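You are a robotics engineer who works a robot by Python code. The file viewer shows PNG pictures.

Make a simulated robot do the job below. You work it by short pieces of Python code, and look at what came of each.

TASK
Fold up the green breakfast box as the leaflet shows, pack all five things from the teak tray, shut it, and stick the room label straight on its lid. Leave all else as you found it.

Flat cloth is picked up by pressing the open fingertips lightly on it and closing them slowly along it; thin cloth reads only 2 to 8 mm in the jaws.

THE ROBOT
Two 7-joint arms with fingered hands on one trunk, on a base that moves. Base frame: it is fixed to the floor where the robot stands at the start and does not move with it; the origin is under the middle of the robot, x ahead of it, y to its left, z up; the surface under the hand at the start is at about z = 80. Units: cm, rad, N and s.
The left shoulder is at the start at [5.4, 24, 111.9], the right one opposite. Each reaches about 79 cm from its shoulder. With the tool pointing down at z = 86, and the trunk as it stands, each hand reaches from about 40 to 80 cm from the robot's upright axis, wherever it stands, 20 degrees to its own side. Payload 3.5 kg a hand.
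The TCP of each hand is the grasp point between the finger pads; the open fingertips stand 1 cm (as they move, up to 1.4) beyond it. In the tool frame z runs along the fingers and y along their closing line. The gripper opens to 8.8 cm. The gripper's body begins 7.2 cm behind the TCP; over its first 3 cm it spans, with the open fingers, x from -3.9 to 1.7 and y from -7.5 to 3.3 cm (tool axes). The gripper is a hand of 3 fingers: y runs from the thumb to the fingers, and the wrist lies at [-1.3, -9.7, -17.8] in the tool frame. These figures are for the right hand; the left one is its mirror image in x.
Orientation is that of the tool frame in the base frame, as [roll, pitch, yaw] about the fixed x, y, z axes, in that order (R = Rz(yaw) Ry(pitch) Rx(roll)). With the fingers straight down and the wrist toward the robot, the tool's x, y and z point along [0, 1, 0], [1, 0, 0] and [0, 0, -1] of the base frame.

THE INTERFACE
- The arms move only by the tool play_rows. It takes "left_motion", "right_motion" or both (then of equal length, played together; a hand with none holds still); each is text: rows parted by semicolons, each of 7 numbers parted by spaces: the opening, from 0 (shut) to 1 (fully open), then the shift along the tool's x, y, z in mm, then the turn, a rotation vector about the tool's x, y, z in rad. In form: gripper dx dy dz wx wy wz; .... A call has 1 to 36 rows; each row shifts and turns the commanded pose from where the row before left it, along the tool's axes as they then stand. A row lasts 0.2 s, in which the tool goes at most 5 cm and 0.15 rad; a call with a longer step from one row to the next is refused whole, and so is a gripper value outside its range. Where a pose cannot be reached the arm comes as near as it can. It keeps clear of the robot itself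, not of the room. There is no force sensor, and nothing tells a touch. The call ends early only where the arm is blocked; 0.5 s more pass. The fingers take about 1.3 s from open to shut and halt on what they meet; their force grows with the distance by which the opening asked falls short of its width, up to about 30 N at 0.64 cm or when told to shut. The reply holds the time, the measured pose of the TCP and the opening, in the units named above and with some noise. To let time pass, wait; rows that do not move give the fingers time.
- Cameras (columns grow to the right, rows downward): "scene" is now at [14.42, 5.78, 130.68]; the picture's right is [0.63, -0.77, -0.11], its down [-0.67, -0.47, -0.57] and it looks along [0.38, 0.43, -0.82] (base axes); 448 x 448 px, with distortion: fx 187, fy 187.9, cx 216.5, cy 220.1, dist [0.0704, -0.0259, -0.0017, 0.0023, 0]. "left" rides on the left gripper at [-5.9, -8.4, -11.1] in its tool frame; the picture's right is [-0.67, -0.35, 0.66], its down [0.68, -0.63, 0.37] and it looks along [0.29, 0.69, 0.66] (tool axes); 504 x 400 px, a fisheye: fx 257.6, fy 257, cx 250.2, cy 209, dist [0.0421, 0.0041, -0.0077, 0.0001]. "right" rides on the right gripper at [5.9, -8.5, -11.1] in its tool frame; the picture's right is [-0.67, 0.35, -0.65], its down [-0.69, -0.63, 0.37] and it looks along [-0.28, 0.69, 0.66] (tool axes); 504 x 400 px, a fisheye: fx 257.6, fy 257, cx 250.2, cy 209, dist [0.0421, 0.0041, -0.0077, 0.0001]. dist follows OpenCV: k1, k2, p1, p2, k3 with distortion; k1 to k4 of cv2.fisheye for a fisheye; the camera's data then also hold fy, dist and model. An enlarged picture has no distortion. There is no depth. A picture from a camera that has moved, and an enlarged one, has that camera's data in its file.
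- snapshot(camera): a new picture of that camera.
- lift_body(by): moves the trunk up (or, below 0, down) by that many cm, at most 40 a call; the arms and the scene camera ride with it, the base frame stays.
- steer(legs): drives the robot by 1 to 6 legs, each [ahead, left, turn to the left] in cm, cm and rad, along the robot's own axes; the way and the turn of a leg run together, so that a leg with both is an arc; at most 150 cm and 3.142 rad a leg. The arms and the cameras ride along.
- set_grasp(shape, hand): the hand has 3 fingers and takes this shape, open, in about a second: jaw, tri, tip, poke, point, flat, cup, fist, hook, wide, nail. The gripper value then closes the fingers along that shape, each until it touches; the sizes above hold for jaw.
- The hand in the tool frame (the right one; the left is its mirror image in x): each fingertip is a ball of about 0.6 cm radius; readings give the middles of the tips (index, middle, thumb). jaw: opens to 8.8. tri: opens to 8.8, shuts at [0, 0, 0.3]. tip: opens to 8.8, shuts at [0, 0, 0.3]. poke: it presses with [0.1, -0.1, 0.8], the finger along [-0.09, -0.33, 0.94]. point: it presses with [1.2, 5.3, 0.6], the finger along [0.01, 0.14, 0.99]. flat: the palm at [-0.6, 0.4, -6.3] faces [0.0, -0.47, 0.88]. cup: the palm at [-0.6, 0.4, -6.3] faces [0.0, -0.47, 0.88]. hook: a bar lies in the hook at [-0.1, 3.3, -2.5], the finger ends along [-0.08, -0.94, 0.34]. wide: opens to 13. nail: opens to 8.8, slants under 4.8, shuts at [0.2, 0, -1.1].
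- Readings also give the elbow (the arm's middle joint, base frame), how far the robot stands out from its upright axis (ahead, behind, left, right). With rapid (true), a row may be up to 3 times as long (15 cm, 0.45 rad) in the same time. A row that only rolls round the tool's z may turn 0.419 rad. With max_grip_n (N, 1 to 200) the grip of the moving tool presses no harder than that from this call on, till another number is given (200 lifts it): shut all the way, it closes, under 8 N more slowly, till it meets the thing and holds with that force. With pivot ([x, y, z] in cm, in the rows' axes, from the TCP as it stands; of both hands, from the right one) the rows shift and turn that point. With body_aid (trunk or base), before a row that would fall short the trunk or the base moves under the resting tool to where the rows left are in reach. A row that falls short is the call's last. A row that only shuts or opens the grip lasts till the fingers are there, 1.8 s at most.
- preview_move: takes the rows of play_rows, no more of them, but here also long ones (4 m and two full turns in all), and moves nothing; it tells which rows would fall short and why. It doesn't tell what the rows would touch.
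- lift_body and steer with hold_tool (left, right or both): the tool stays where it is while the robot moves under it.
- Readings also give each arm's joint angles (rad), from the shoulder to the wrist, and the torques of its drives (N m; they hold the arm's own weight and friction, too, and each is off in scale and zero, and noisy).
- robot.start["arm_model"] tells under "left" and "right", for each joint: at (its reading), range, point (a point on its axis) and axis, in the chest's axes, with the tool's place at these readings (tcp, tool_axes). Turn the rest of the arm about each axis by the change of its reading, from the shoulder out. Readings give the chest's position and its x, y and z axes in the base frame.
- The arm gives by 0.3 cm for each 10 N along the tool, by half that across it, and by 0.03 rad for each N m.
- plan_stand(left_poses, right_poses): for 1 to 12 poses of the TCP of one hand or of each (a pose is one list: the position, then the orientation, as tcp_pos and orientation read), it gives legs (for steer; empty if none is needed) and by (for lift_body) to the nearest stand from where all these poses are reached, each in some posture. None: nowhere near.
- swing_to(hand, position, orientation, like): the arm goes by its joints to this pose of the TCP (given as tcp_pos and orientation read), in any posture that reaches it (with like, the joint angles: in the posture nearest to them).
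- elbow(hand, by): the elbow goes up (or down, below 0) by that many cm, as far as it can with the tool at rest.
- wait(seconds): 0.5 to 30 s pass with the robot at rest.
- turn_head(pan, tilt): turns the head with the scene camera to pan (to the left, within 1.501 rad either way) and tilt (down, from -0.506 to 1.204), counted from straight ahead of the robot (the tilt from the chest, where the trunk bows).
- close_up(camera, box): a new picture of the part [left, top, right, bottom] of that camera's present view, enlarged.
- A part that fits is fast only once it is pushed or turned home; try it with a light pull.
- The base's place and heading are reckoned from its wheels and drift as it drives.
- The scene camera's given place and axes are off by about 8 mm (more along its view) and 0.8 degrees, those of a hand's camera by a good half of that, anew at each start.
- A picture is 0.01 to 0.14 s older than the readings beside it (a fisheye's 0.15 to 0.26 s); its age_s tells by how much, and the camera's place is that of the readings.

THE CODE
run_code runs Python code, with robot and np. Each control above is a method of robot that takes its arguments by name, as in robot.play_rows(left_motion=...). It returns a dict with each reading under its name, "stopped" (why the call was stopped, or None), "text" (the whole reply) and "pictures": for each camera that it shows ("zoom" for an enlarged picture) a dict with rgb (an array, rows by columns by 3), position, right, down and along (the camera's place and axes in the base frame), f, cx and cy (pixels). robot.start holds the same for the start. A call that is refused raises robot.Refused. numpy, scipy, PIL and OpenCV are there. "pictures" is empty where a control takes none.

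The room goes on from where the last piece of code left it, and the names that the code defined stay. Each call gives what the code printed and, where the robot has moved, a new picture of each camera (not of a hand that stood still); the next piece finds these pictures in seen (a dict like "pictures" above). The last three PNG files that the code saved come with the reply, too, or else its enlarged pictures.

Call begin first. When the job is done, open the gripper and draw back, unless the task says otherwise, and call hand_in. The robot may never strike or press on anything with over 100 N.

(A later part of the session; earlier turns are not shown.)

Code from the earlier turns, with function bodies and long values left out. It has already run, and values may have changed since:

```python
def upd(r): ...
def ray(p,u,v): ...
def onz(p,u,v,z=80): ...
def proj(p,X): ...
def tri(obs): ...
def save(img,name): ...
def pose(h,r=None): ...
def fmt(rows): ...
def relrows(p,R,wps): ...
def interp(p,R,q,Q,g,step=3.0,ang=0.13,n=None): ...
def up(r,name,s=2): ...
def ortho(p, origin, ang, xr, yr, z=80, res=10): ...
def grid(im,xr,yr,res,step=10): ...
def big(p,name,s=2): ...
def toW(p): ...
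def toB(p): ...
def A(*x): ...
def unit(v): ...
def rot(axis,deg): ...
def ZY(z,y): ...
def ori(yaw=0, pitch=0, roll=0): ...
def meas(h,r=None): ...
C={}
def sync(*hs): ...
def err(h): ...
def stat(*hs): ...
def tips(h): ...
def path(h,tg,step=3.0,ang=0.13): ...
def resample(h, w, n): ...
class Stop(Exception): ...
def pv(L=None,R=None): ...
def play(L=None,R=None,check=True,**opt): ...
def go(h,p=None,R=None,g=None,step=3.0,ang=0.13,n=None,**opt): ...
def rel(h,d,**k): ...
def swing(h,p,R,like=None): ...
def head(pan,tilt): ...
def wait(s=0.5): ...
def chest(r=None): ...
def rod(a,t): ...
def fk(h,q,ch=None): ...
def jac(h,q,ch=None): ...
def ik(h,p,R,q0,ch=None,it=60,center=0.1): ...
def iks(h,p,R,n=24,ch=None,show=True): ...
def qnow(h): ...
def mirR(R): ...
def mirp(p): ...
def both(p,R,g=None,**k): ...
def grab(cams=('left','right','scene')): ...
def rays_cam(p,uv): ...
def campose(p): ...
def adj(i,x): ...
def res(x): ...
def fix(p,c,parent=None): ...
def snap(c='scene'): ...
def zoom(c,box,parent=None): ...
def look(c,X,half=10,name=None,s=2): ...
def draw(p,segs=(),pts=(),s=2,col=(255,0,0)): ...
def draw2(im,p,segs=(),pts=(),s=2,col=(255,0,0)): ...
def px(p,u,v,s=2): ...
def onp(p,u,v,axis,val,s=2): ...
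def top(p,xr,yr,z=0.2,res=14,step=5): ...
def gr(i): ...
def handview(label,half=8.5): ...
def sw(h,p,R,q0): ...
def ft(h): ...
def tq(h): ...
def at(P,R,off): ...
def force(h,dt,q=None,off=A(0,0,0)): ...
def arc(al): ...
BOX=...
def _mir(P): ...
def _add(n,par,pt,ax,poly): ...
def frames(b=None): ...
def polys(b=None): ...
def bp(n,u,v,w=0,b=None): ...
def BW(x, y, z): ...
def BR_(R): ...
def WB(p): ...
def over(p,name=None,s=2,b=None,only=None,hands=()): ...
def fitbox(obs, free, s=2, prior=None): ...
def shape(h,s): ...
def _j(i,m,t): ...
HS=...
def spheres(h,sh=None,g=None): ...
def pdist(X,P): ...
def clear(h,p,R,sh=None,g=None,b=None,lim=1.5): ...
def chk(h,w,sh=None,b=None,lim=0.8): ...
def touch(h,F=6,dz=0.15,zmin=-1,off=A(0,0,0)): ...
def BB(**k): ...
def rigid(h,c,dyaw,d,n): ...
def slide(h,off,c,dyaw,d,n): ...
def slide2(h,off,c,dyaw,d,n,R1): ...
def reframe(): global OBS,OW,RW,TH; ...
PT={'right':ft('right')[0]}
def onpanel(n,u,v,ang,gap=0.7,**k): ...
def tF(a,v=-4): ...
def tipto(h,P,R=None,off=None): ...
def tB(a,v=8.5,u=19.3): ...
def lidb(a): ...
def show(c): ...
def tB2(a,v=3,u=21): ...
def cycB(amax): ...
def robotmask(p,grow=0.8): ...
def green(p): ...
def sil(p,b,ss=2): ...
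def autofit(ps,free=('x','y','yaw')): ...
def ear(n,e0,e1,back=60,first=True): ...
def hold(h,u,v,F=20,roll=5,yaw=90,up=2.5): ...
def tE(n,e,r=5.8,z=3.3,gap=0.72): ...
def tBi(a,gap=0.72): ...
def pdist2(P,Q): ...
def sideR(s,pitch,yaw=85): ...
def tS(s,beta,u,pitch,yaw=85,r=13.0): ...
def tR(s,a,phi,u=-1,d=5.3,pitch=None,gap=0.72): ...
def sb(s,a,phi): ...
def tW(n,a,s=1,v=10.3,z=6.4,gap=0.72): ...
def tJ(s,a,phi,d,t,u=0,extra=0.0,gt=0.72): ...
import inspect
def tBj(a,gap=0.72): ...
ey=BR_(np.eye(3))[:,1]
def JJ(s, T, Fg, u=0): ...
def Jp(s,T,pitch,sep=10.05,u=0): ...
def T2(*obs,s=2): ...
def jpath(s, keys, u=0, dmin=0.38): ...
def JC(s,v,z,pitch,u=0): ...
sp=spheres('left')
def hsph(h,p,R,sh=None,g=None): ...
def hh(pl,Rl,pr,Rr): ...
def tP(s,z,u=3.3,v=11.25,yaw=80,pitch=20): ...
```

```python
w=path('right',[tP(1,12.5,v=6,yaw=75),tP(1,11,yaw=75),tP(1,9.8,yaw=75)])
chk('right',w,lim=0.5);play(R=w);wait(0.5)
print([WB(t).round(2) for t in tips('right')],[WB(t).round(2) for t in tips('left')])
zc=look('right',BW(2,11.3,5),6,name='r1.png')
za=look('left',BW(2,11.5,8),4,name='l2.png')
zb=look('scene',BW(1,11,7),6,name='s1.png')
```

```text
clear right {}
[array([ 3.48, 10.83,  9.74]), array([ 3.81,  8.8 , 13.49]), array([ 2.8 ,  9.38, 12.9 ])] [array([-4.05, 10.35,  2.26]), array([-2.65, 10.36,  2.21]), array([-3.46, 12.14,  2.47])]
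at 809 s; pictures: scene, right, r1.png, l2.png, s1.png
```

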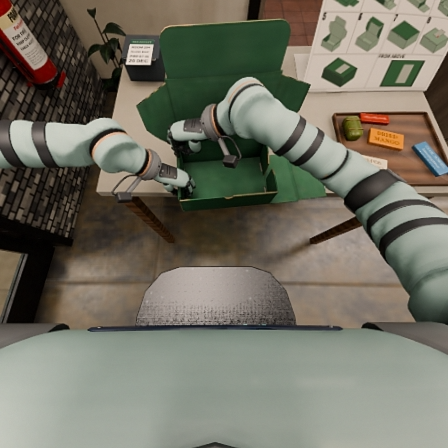

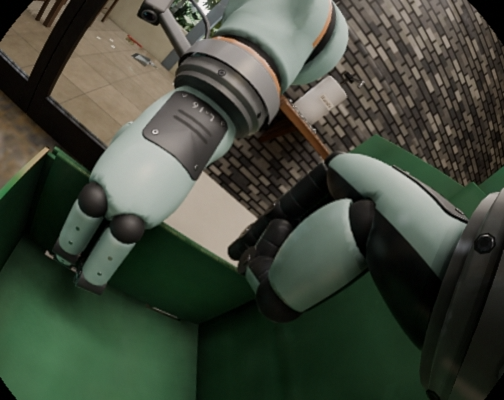

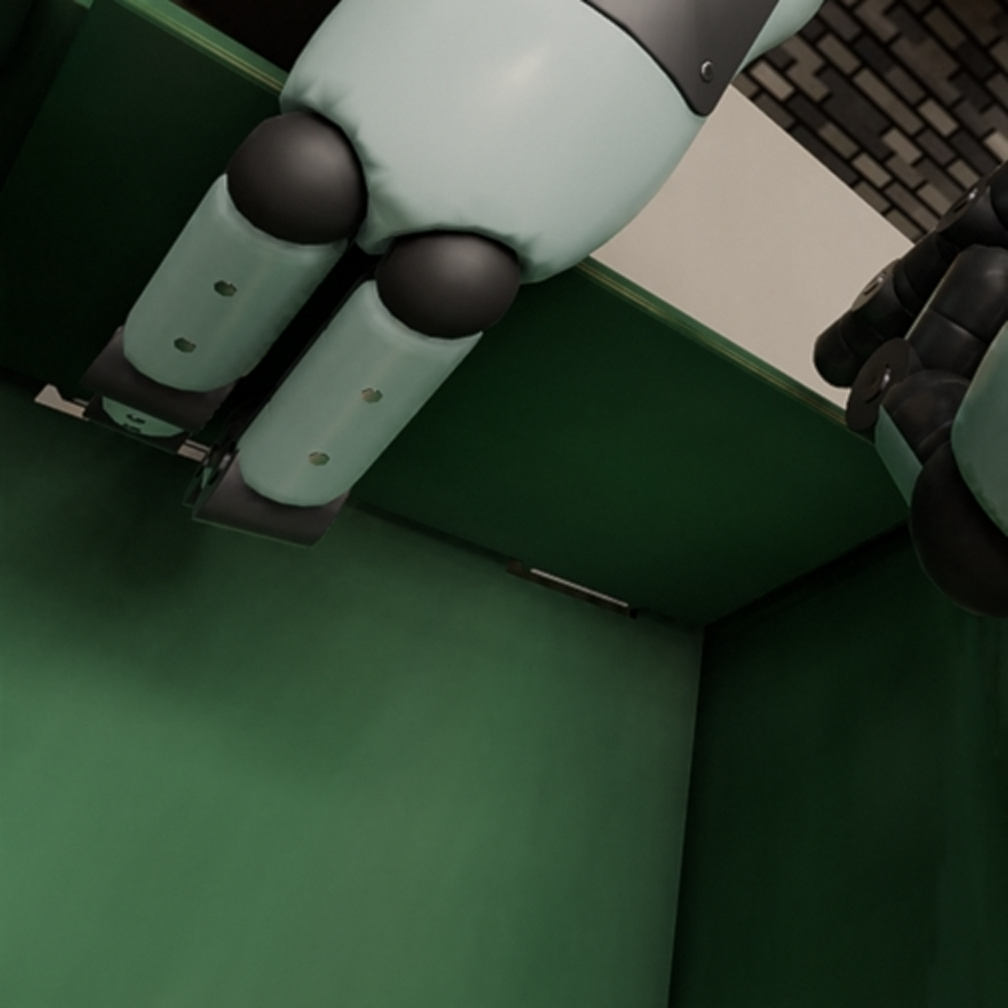

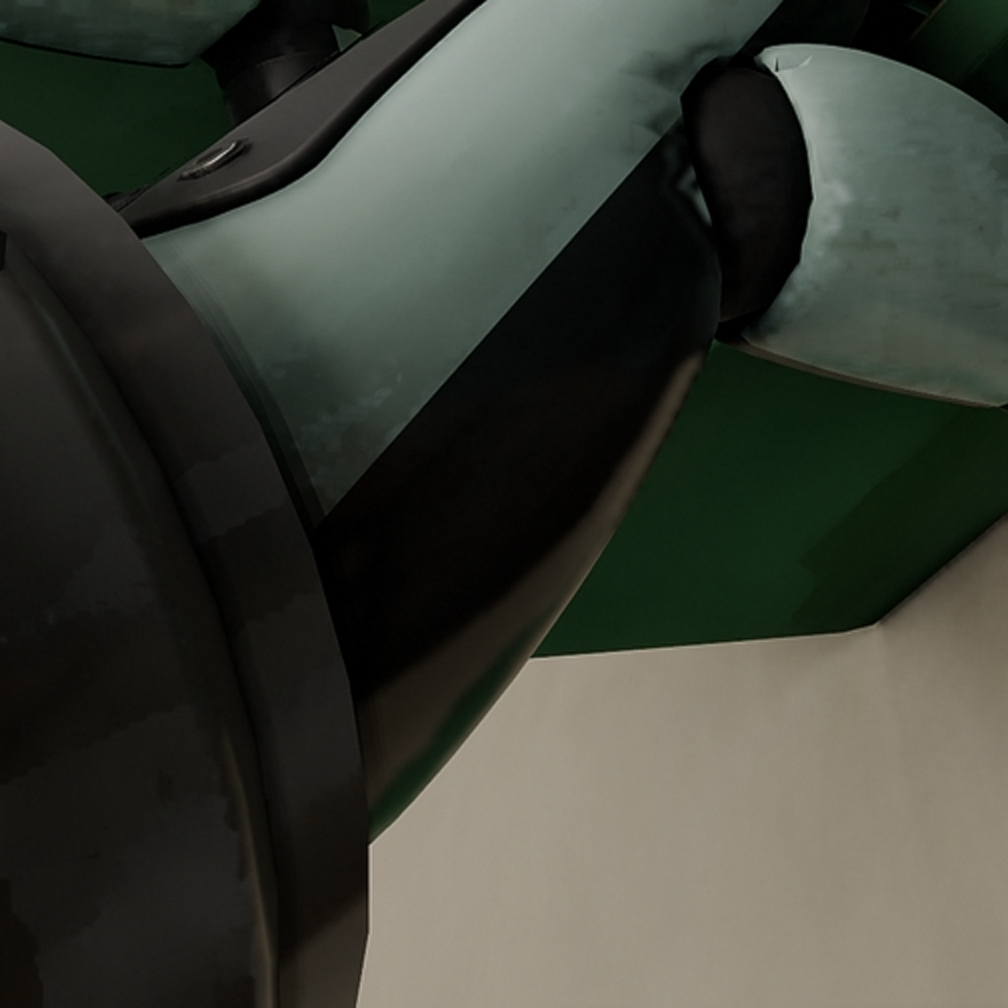

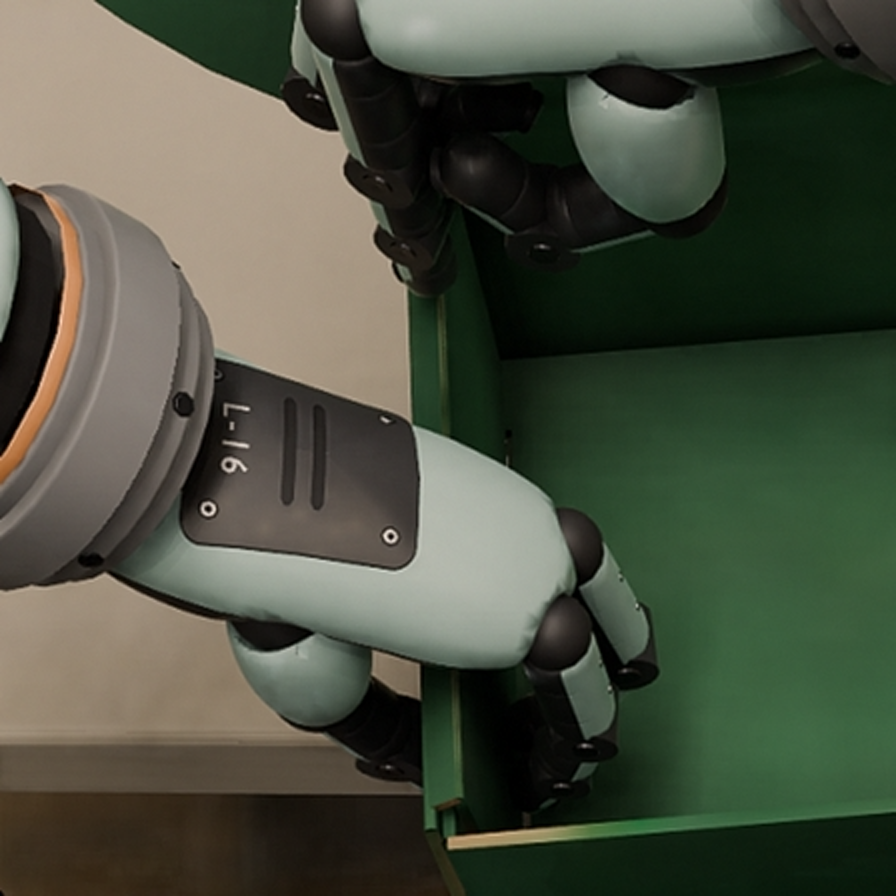

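```python
z0=look('right',BW(4,11,0.3),2.5,name='r0.png')
t2=tq('right');rel('right',ey*0.18,n=1,check=False)
for k in range(12):
    rel('right',(0,0,-0.45 if k==0 else -0.22),n=1,check=False)
    f=force('right',tq('right')-t2);print(k,f.round(1),err('right')[0].round(2),WB(tips('right')[0]).round(2))
    if f[2]<-18: break
wait(0.5)
zc=look('right',BW(4,11,0.3),2.5,name='r1.png')
zb=look('scene',BW(1,11,7),6,name='s1.png')
```

```text
0 [ 0.   1.4 -0.4] [ 0.2   0.02 -0.19] [ 3.48 11.14  9.17]
1 [-0.1  1.5 -0.8] [ 0.28 -0.06 -0.04] [ 3.56 11.05  9.1 ]
2 [ 0.   0.7 -2.1] [0.3  0.   0.04] [ 3.58 11.11  8.96]
3 [ 0.4  0.3 -5.6] [ 0.29 -0.04  0.21] [ 3.52 11.05  8.75]
4 [ 0.  -1.3 -8.3] [0.18 0.1  0.46] [ 3.56 11.3   8.88]
5 [ -0.   -1.8 -11.2] [ 0.05 -0.04  0.36] [ 3.41 11.17  8.51]
6 [ -0.4  -3.4 -13.1] [ 0.01 -0.05  0.57] [ 3.37 11.17  8.5 ]
7 [ 1.  -6.3 -9.9] [-0.01  0.29  0.42] [ 3.52 11.91  8.27]
8 [-0.1 -0.6 -2.2] [ 0.17  0.13 -0.04] [ 3.41 11.04  7.46]
9 [-0.4 -2.  -1.8] [ 0.06  0.05 -0.16] [ 3.3  10.98  7.12]
10 [-1.  -0.8 -0.1] [ 0.16  0.05 -0.09] [ 3.38 11.04  7.02]
11 [-1.8 -3.1 -1.8] [ 0.17  0.09 -0.1 ] [ 3.4  11.08  6.79]
at 817 s; pictures: scene, right, r0.png, r1.png, s1.png
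```

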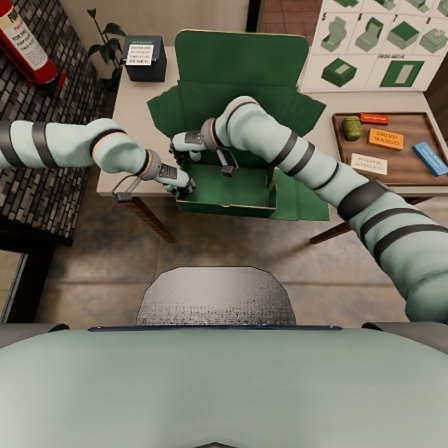

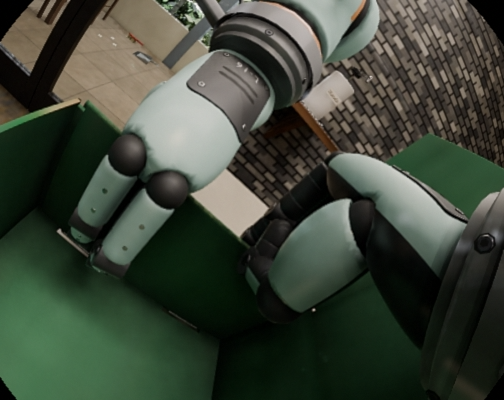

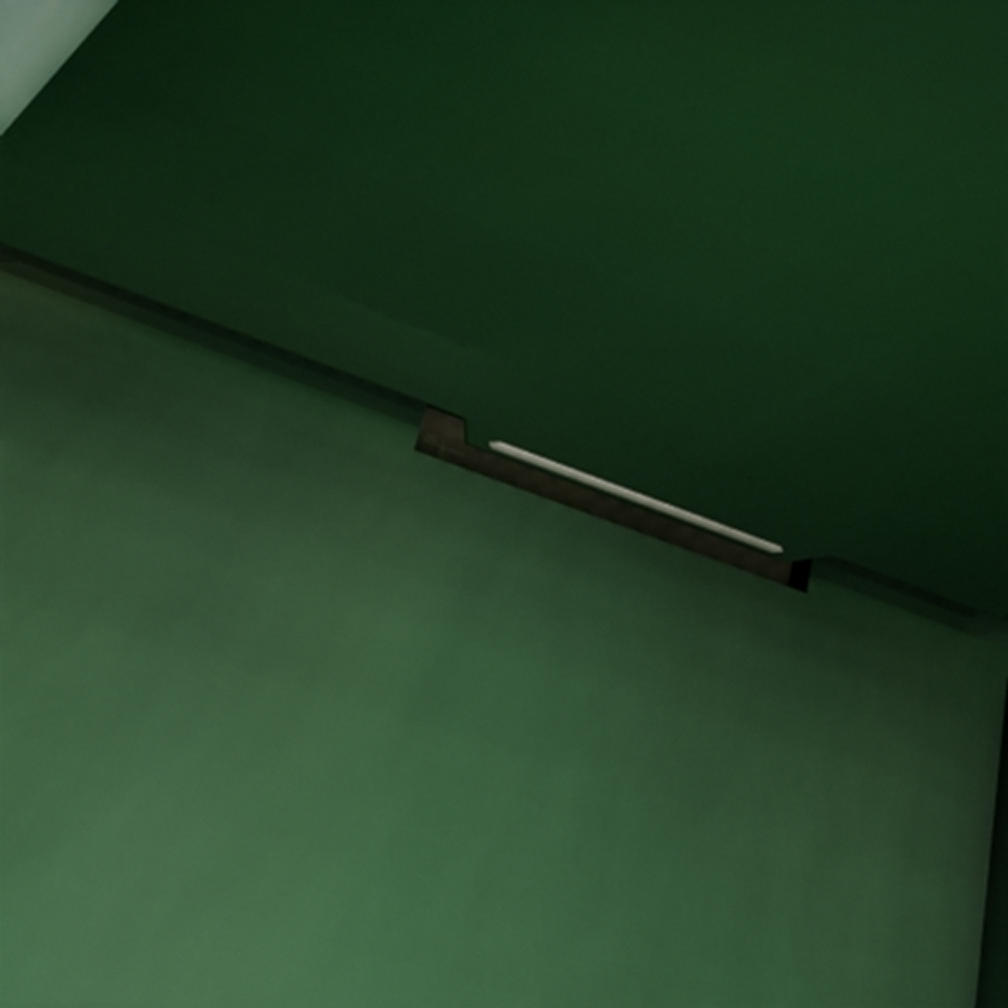

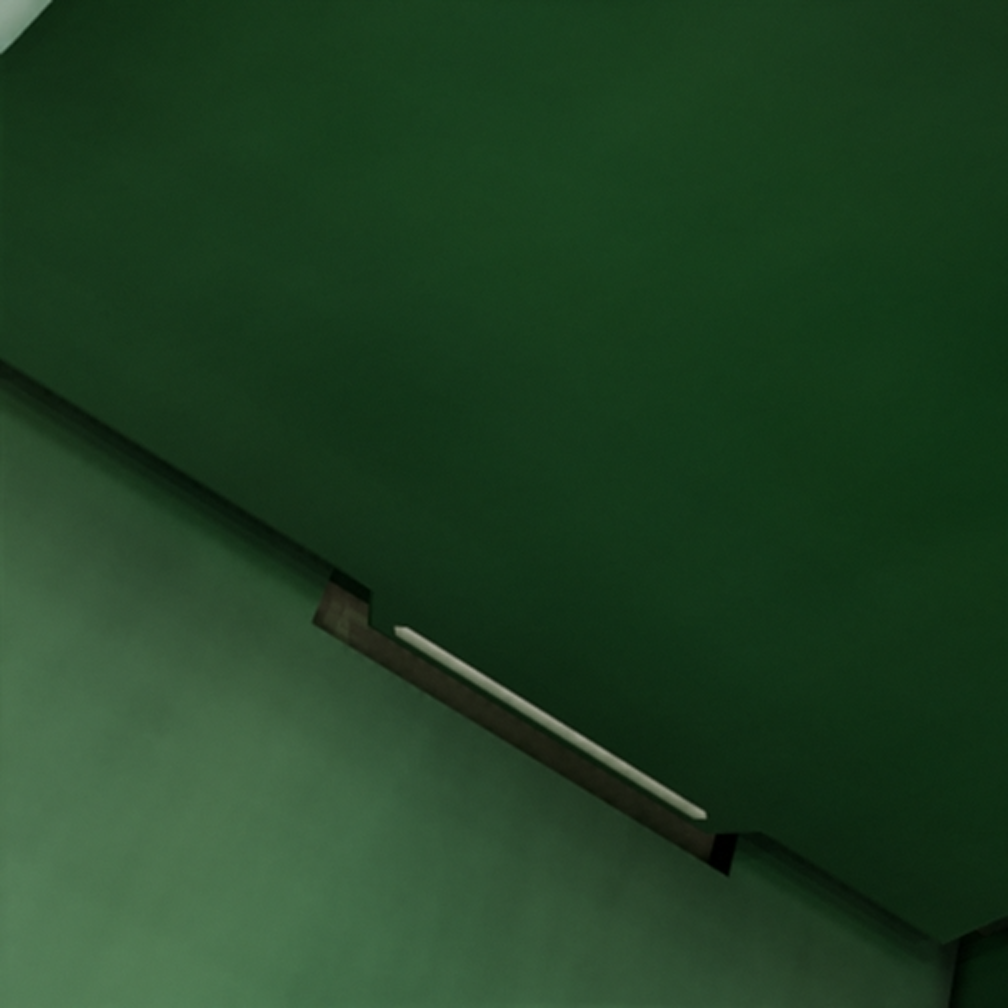

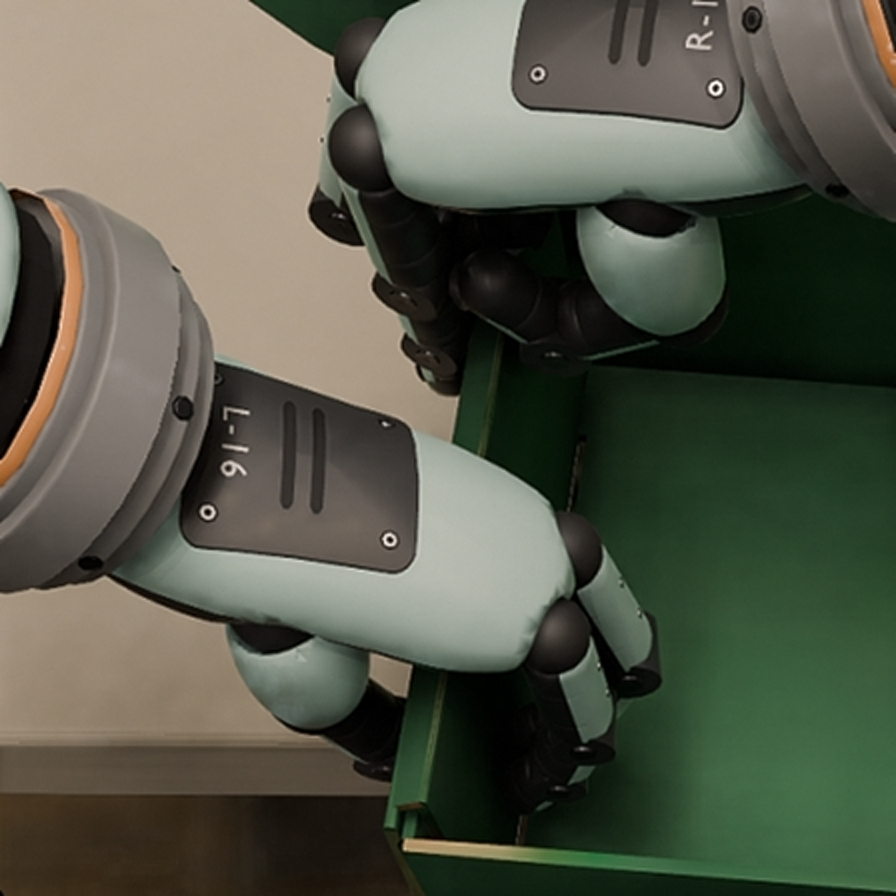

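```python
rel('right',ey*0.4+A(0,0,1.0),n=2,check=False);rel('right',(0,0,4),n=3,check=False)
go('right',C['right'][0]+A(-3,-14,2))
BOX.update(x=-2.9,y=-1.9,yaw=-3.5)
ps=[snap('scene'),snap('right')];autofit(ps,('x','y','yaw','B'))
for p,n in zip(ps,['s.png','r.png']): over(p,n)
stat()
```

```text
fit {'x': -2.18, 'y': -2.48, 'yaw': -1.62, 'B': 87.16}
left p [-5.71  9.68  2.54] z [-0. -0. -1.] y [ 0.09 -1.    0.  ] err [-0.01 -0.   -0.06] [-0.03  0.11 -0.23] w 0.66 
    q [ 1.31  1.13 -1.44  2.13 -1.88  0.74  2.7 ] elb [-14.81  45.18  29.61]
right p [-1.61 -3.73 13.78] z [ 0.06  0.34 -0.94] y [0.16 0.93 0.34] err [ 0.09  0.1  -0.28] [-0.03  0.   -0.09] w 0.01 
    q [ 0.85  0.85 -0.58  2.1   1.8  -1.17 -0.  ] elb [-17.75 -41.77  18.12]
at 820 s; pictures: scene, right, s.png, r.png
```

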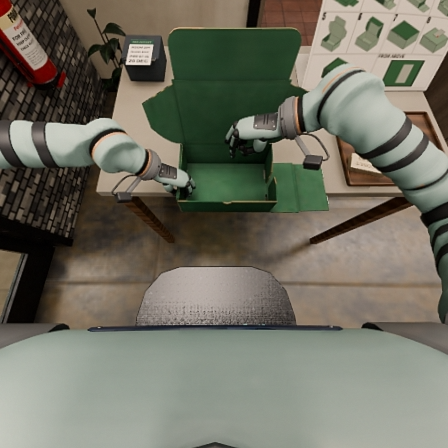

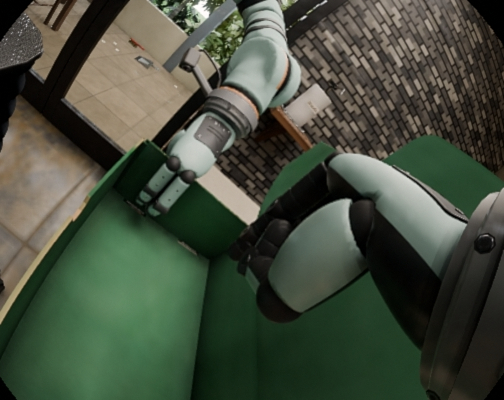

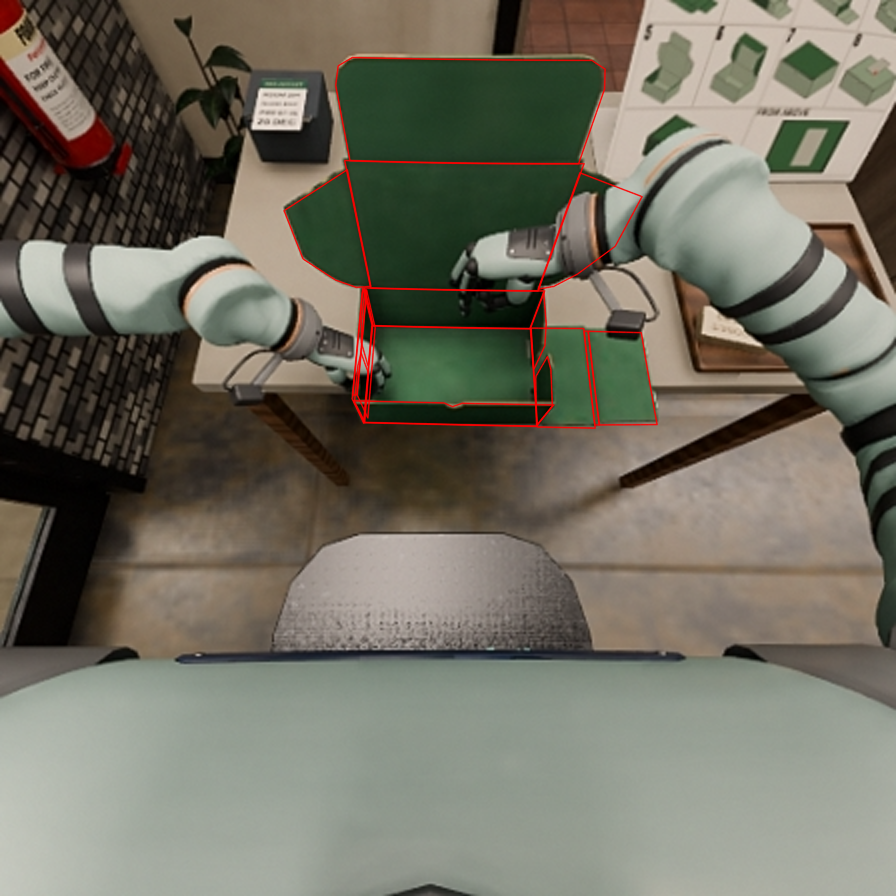

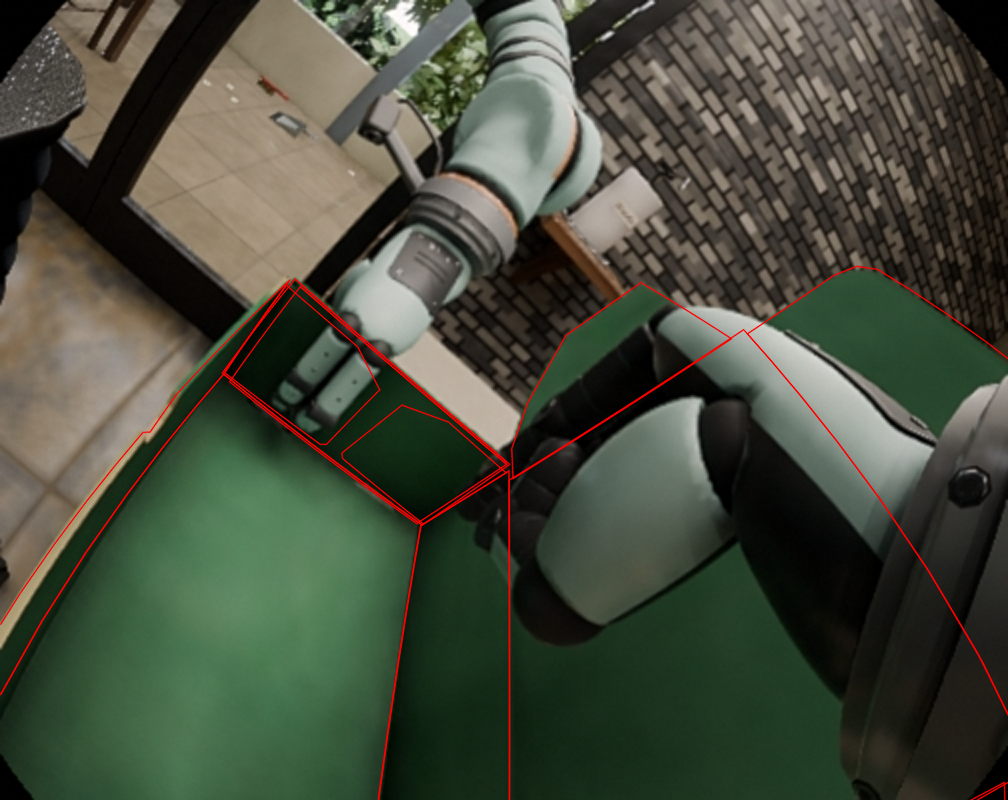

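```python
p0,R0=C['left'];go('left',p0+A(0.8,0,0),rot('z',-6.8)@R0,n=5,check=False)
rel('right',(-2,-3,4))
shape('right','flat');wait(0.5);print(ft('right'))
ps=[snap('scene'),snap('right')];autofit(ps,('x','y','yaw','B'))
for p,n in zip(ps,['s.png','r.png']): over(p,n,hands=('right',))
print(HS['flat'] if not isinstance(HS['flat'],np.ndarray) else HS['flat'].round(1))
```

```text
[[ 1.01  8.06 -1.86]
 [-0.9   8.93 -1.61]
 [ 3.45  4.8  -3.99]]
fit {'x': -1.21, 'y': -2.53, 'yaw': -1.01, 'B': 87.18}
[array([[ 0.8,  5.3, -3.9],
       [ 0.9,  7. , -2.5],
       [ 0.9,  7.9, -1.7]]), array([[-0.9,  5.4, -3.6],
       [-0.9,  7.2, -1.9],
       [-0.9,  8.2, -0.9]]), array([[ 2.5 ,  0.2 , -6.5 ],
       [ 3.2 ,  2.9 , -4.8 ],
       [ 3.55,  4.7 , -3.9 ]])]
at 824 s; pictures: scene, right, left, s.png, r.png
```

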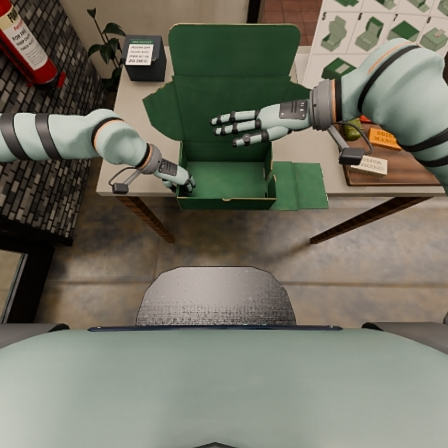

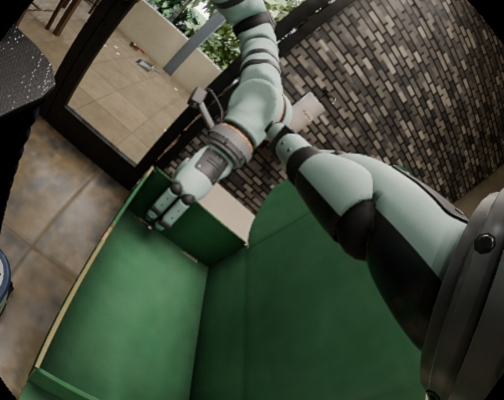

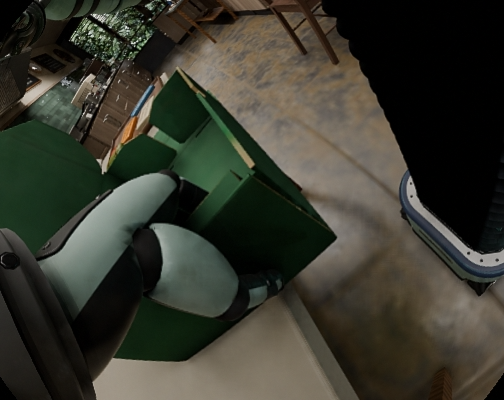

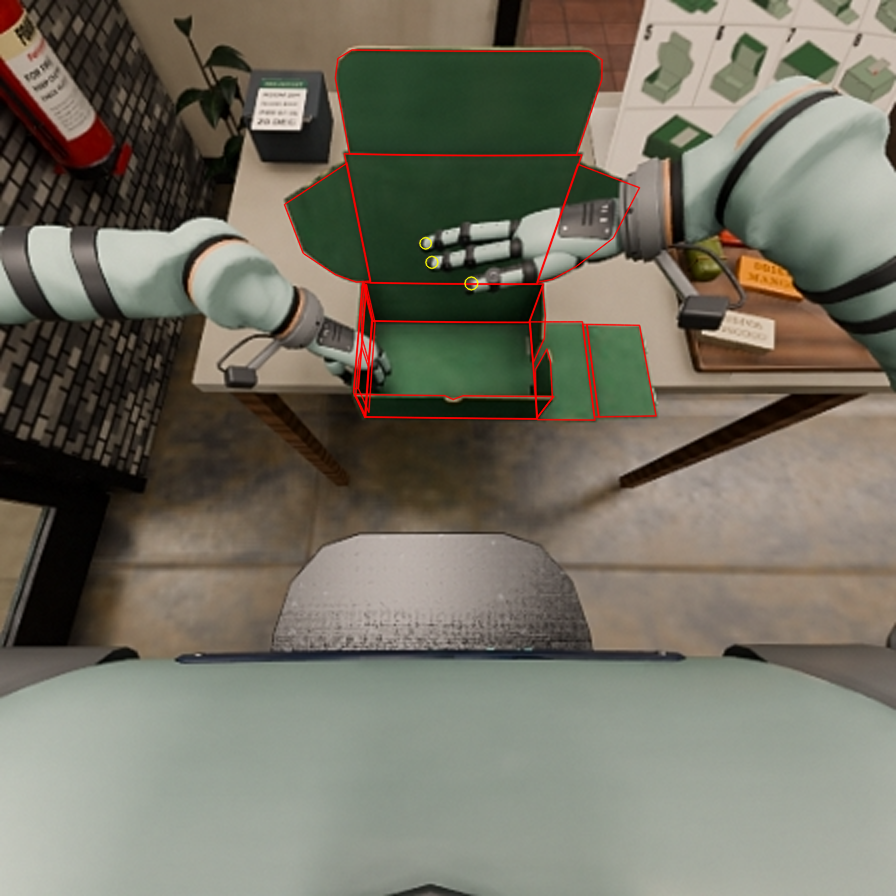

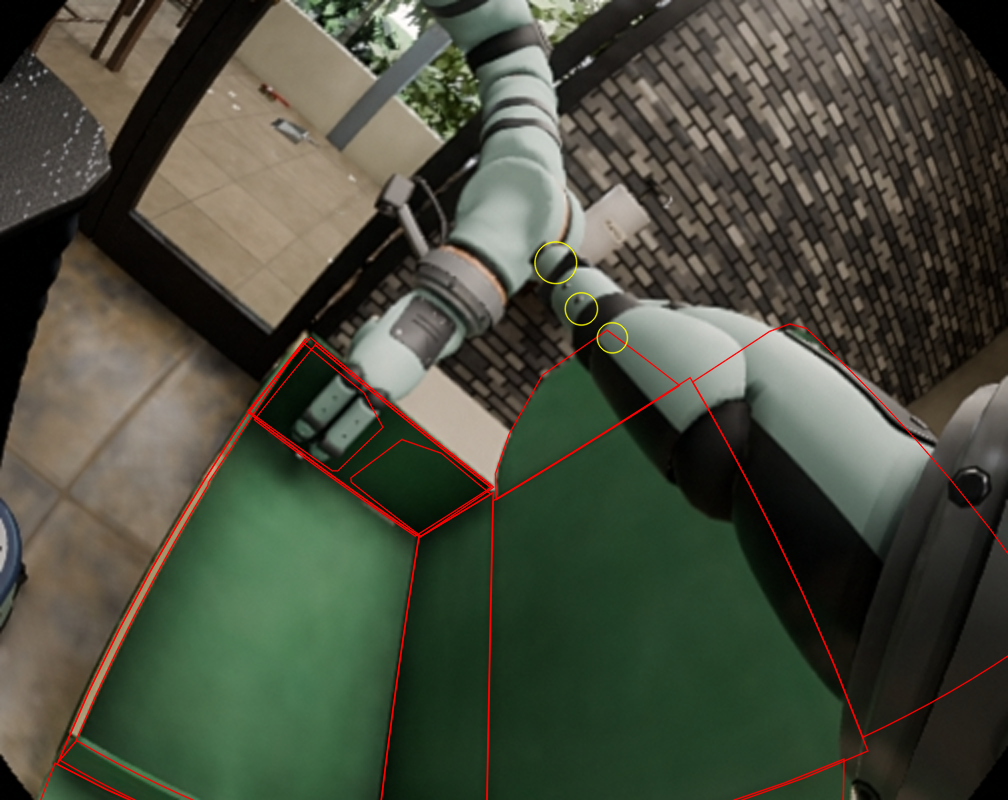

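```python
ey=BR_(np.eye(3))[:,1]
HS['flat']=[A(0.8,5.3,-4.2)[None].repeat(1,0).tolist()+[[0.95,7,-2.75],[1.01,8.06,-1.86]],[[-0.9,5.6,-4.2],[-0.9,7.6,-2.65],[-0.9,8.93,-1.61]],HS['flat'][2]]
HS['flat']=[np.array(x,float) for x in HS['flat']]
def tFl(s,z,u=4.4,v=11.3,yaw=84,pitch=30,y=6.6):
    h='right' if s>0 else 'left'
    R=BR_(ori(s*yaw,pitch));off=A(0,y,-6.8+(y-2.7)*0.88)
    return (at(BW(u,s*v,z),R,off),R,1)
print([WB(t).round(2) for t in tips('left')])
for yaw in [88,84,80]:
  for pitch in [24,30]:
    p,R,_=tFl(1,8.7,yaw=yaw,pitch=pitch)
    q=ik('right',p,R,qnow('right'))
    print(yaw,pitch,hh(*C['left'],p,R),clear('right',p,R,lim=1.5),np.round(q[0],2) if isinstance(q,tuple) else np.round(q,2))
```

```text
[array([-4.56, 11.09,  2.59]), array([-3.27, 11.16,  2.47]), array([-4.05, 12.95,  2.55])]
88 24 2.22 {'BL:idx': 0.0, 'BL:mid': 0.3, 'L:idx': -0.4, 'L:mid': -0.2, 'L1:idx': -0.5, 'L1:mid': -0.3, 'L1:thumb': 1.4, 'L2:idx': -0.3, 'L2:mid': -0.3, 'L2:thumb': 1.4, 'LID:palm': 0.7, 'LID:wrist': -1.0, 'WR:wrist': -0.7} [ 0.8   0.42 -0.61  1.58  1.77 -1.19 -0.51]
88 30 2.31 {'B:palm': 1.3, 'B:wrist': 0.5, 'BL:idx': 0.1, 'BL:mid': 0.4, 'L:idx': -0.3, 'L:mid': -0.0, 'L1:idx': -0.4, 'L1:mid': -0.2, 'L1:thumb': 1.3, 'L2:idx': -0.3, 'L2:mid': -0.2, 'L2:thumb': 1.3, 'BR:wrist': 1.1, 'LID:palm': 0.6, 'LID:wrist': -1.1, 'WL:mid': 1.4, 'WR:wrist': -0.9} [ 0.73  0.35 -0.53  1.54  1.81 -1.19 -0.64]
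84 24 2.04 {'BL:idx': -0.0, 'BL:mid': 0.3, 'L:idx': -0.4, 'L:mid': -0.2, 'L1:idx': -0.5, 'L1:mid': -0.3, 'L1:thumb': 1.1, 'L2:idx': -0.3, 'L2:mid': -0.3, 'L2:thumb': 1.1, 'LID:wrist': 0.4, 'WL:mid': 1.4, 'WR:wrist': 0.7} [ 0.79  0.47 -0.66  1.65  1.68 -1.08 -0.43]
84 30 2.14 {'B:wrist': 1.4, 'BL:idx': 0.1, 'BL:mid': 0.4, 'L:idx': -0.3, 'L:mid': -0.1, 'L1:idx': -0.4, 'L1:mid': -0.2, 'L1:thumb': 1.1, 'L2:idx': -0.3, 'L2:mid': -0.2, 'L2:thumb': 1.1, 'BR:wrist': 1.1, 'LID:palm': 1.5, 'LID:wrist': 0.4, 'WL:mid': 1.3, 'WR:wrist': 0.5} [ 0.72  0.4  -0.59  1.61  1.73 -1.06 -0.58]
80 24 1.9 {'BL:idx': -0.0, 'BL:mid': 0.2, 'L:idx': -0.4, 'L:mid': -0.2, 'L:thumb': 1.5, 'L1:idx': -0.5, 'L1:mid': -0.3, 'L1:thumb': 0.9, 'L2:idx': -0.3, 'L2:mid': -0.3, 'L2:thumb': 0.9, 'WL:mid': 1.3} [ 0.79  0.51 -0.71  1.71  1.57 -0.98 -0.33]
80 30 2.0 {'F:cam': 0.9, 'BL:idx': 0.1, 'BL:mid': 0.4, 'L:idx': -0.4, 'L:mid': -0.1, 'L:thumb': 1.4, 'L1:idx': -0.4, 'L1:mid': -0.2, 'L1:thumb': 0.8, 'L2:idx': -0.4, 'L2:mid': -0.2, 'L2:thumb': 0.8, 'BR:wrist': 1.3, 'WL:mid': 1.2} [ 0.71  0.45 -0.65  1.67  1.63 -0.94 -0.5 ]
at 824 s; pictures: none, as the robot has not moved
```

```python
kw=dict(yaw=81,pitch=27,v=11.7)
w=path('right',[tFl(1,13,**dict(kw,v=8)),tFl(1,11,**kw),tFl(1,9.8,**kw)])
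chk('right',w,lim=0.5);play(R=w);wait(0.5)
z0=look('right',BW(4,11.7,0.3),2.5,name='r0.png')
t2=tq('right')
for k in range(10):
    rel('right',(0,0,-0.3),n=1,check=False)
    f=force('right',tq('right')-t2,off=A(0,6.6,-3.3));print(k,f.round(1),err('right')[0].round(2),[WB(t).round(2) for t in tips('right')[:2]])
    if f[2]<-18 or abs(f[1])>7: break
wait(0.5)
zc=look('right',BW(4,11.7,0.3),2.5,name='r1.png')
zb=look('scene',BW(1,11,7),7,name='s1.png')
```

```text
clear right {}
0 [ 0.2  1.2 -0.9] [ 0.16  0.15 -0.03] [array([ 3.88, 13.74,  8.76]), array([ 5.87, 14.54,  8.98])]
1 [ 0.4  1.5 -0.5] [ 0.13  0.04 -0.07] [array([ 3.84, 13.85,  8.9 ]), array([ 5.85, 14.43,  8.64])]
2 [-0.1  0.2 -0.5] [ 0.08  0.03 -0.09] [array([ 3.74, 13.77,  8.42]), array([ 5.8 , 14.42,  8.32])]
3 [-1.2 -2.  -2.8] [ 0.16 -0.11  0.13] [array([ 3.95, 13.66,  8.4 ]), array([ 5.94, 14.19,  8.33])]
4 [ 0.5  1.1 -8.3] [0.08 0.06 0.17] [array([ 3.85, 13.81,  8.38]), array([ 5.88, 14.51,  8.18])]
5 [ -0.1  -0.5 -14.3] [0.12 0.09 0.45] [array([ 3.87, 13.76,  8.31]), array([ 5.95, 14.46,  8.6 ])]
6 [  0.5  -0.2 -19.7] [0.03 0.18 0.63] [array([ 3.7 , 13.73,  8.13]), array([ 5.74, 14.4 ,  8.39])]
at 832 s; pictures: scene, right, r0.png, r1.png, s1.png
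```

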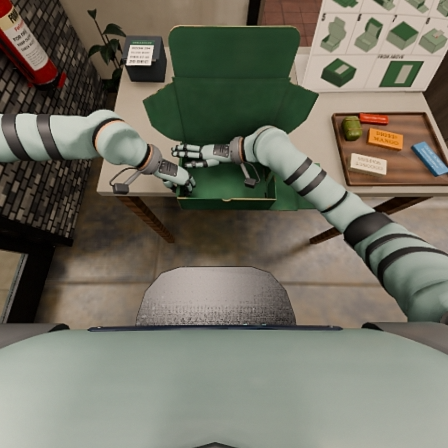

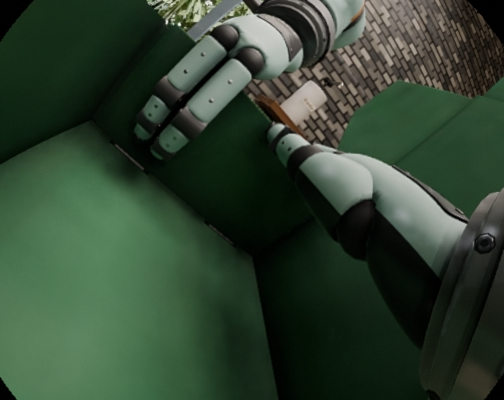

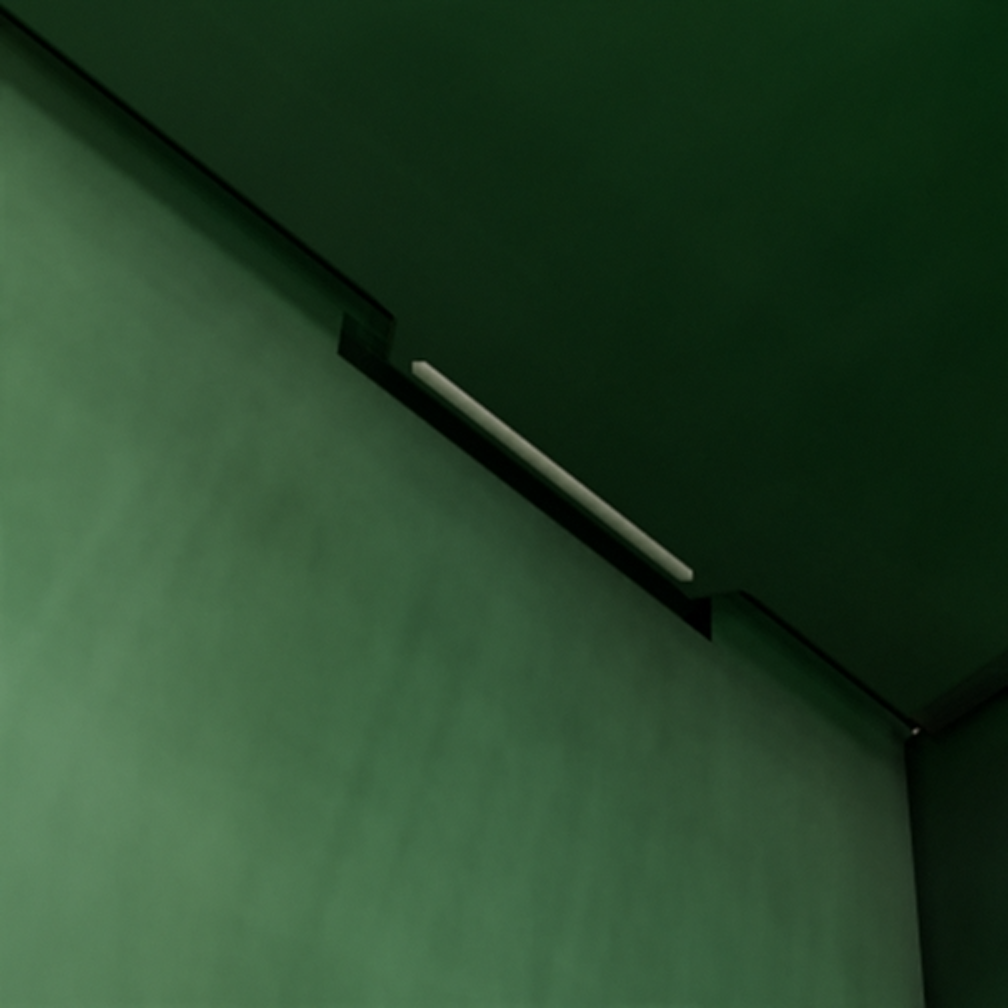

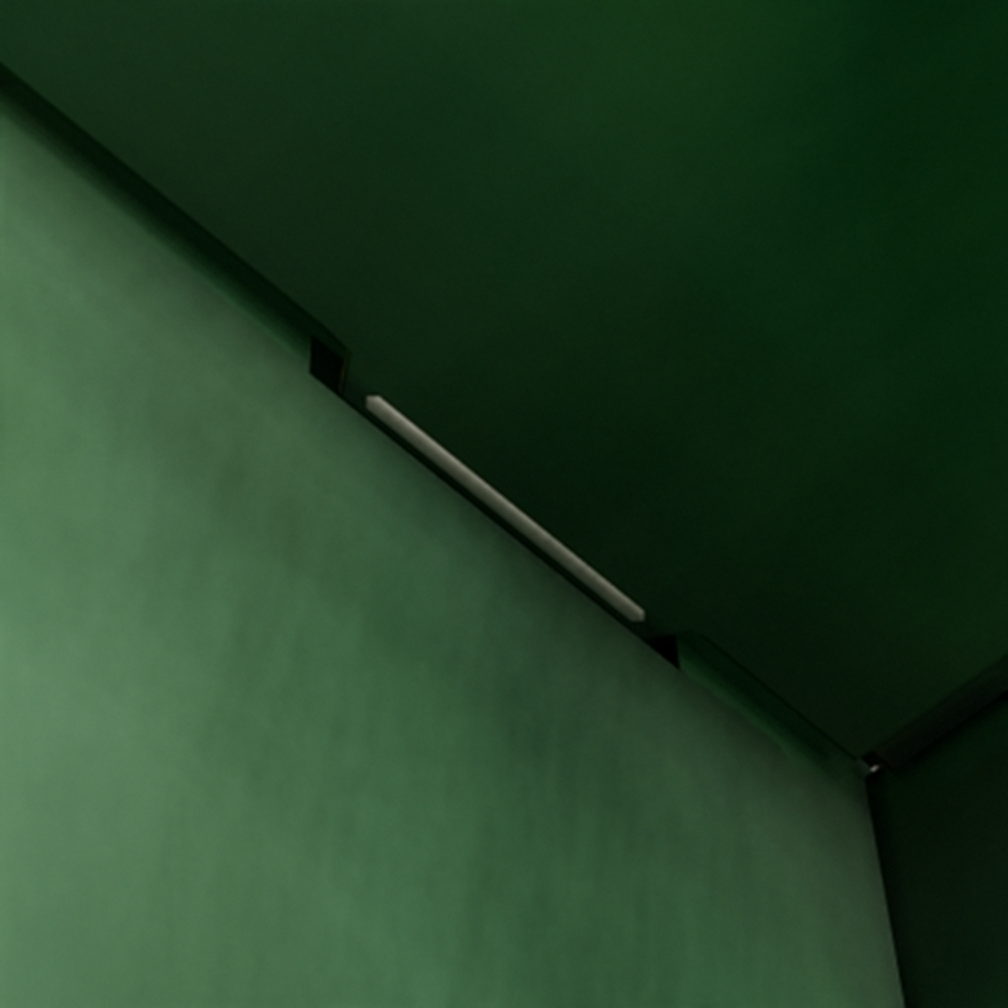

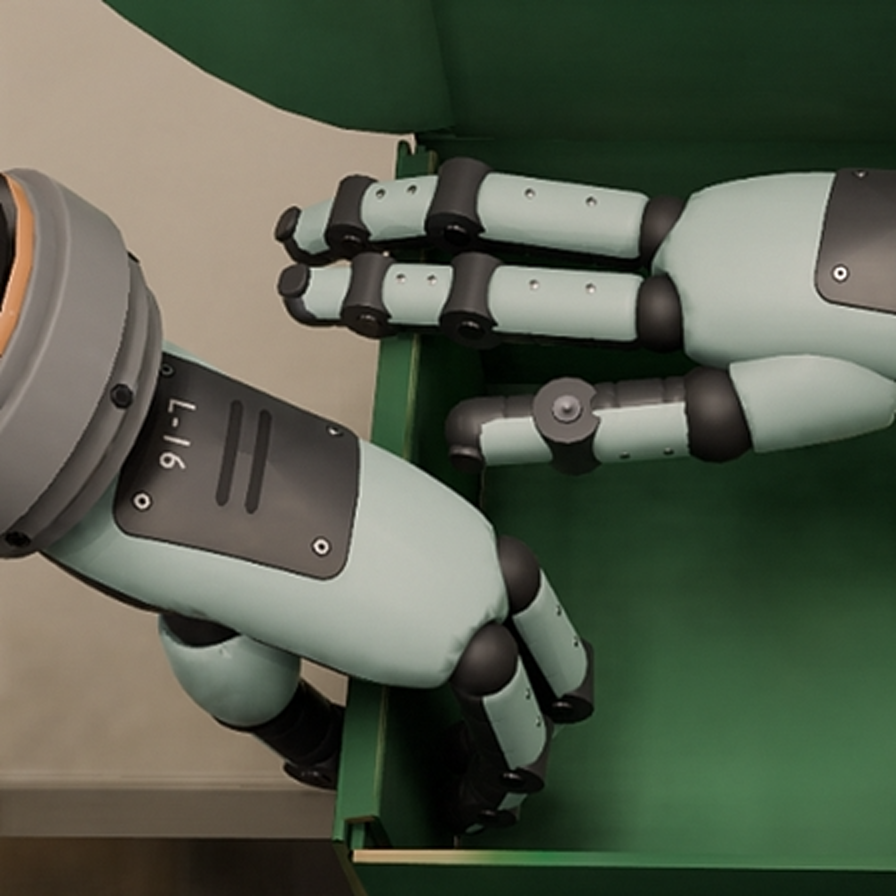

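```python
for k in range(2):
    rel('right',(0,0,-0.25),n=1,check=False)
    f=force('right',tq('right')-t2,off=A(0,6.6,-3.3));print(k,f.round(1),err('right')[0].round(2))
wait(1.0)
z0=look('right',BW(4,11.7,0.3),2.5,name='r0.png')
go('left',g=0.25,n=2,check=False,max_grip_n=200);wait(1.0)
zc=look('right',BW(4,11.7,0.3),2.5,name='r1.png')
zb=look('scene',BW(1,11,7),7,name='s1.png')
print([WB(t).round(2) for t in tips('left')])
```

```text
0 [ -0.2  -0.8 -18.5] [0.13 0.08 0.68]
1 [ -0.2  -0.2 -23.2] [0.21 0.12 0.98]
[array([-4.63, 10.4 ,  2.43]), array([-3.17, 10.52,  2.44]), array([-4.12, 13.98,  2.58])]
at 838 s; pictures: scene, right, left, r0.png, r1.png, s1.png
```

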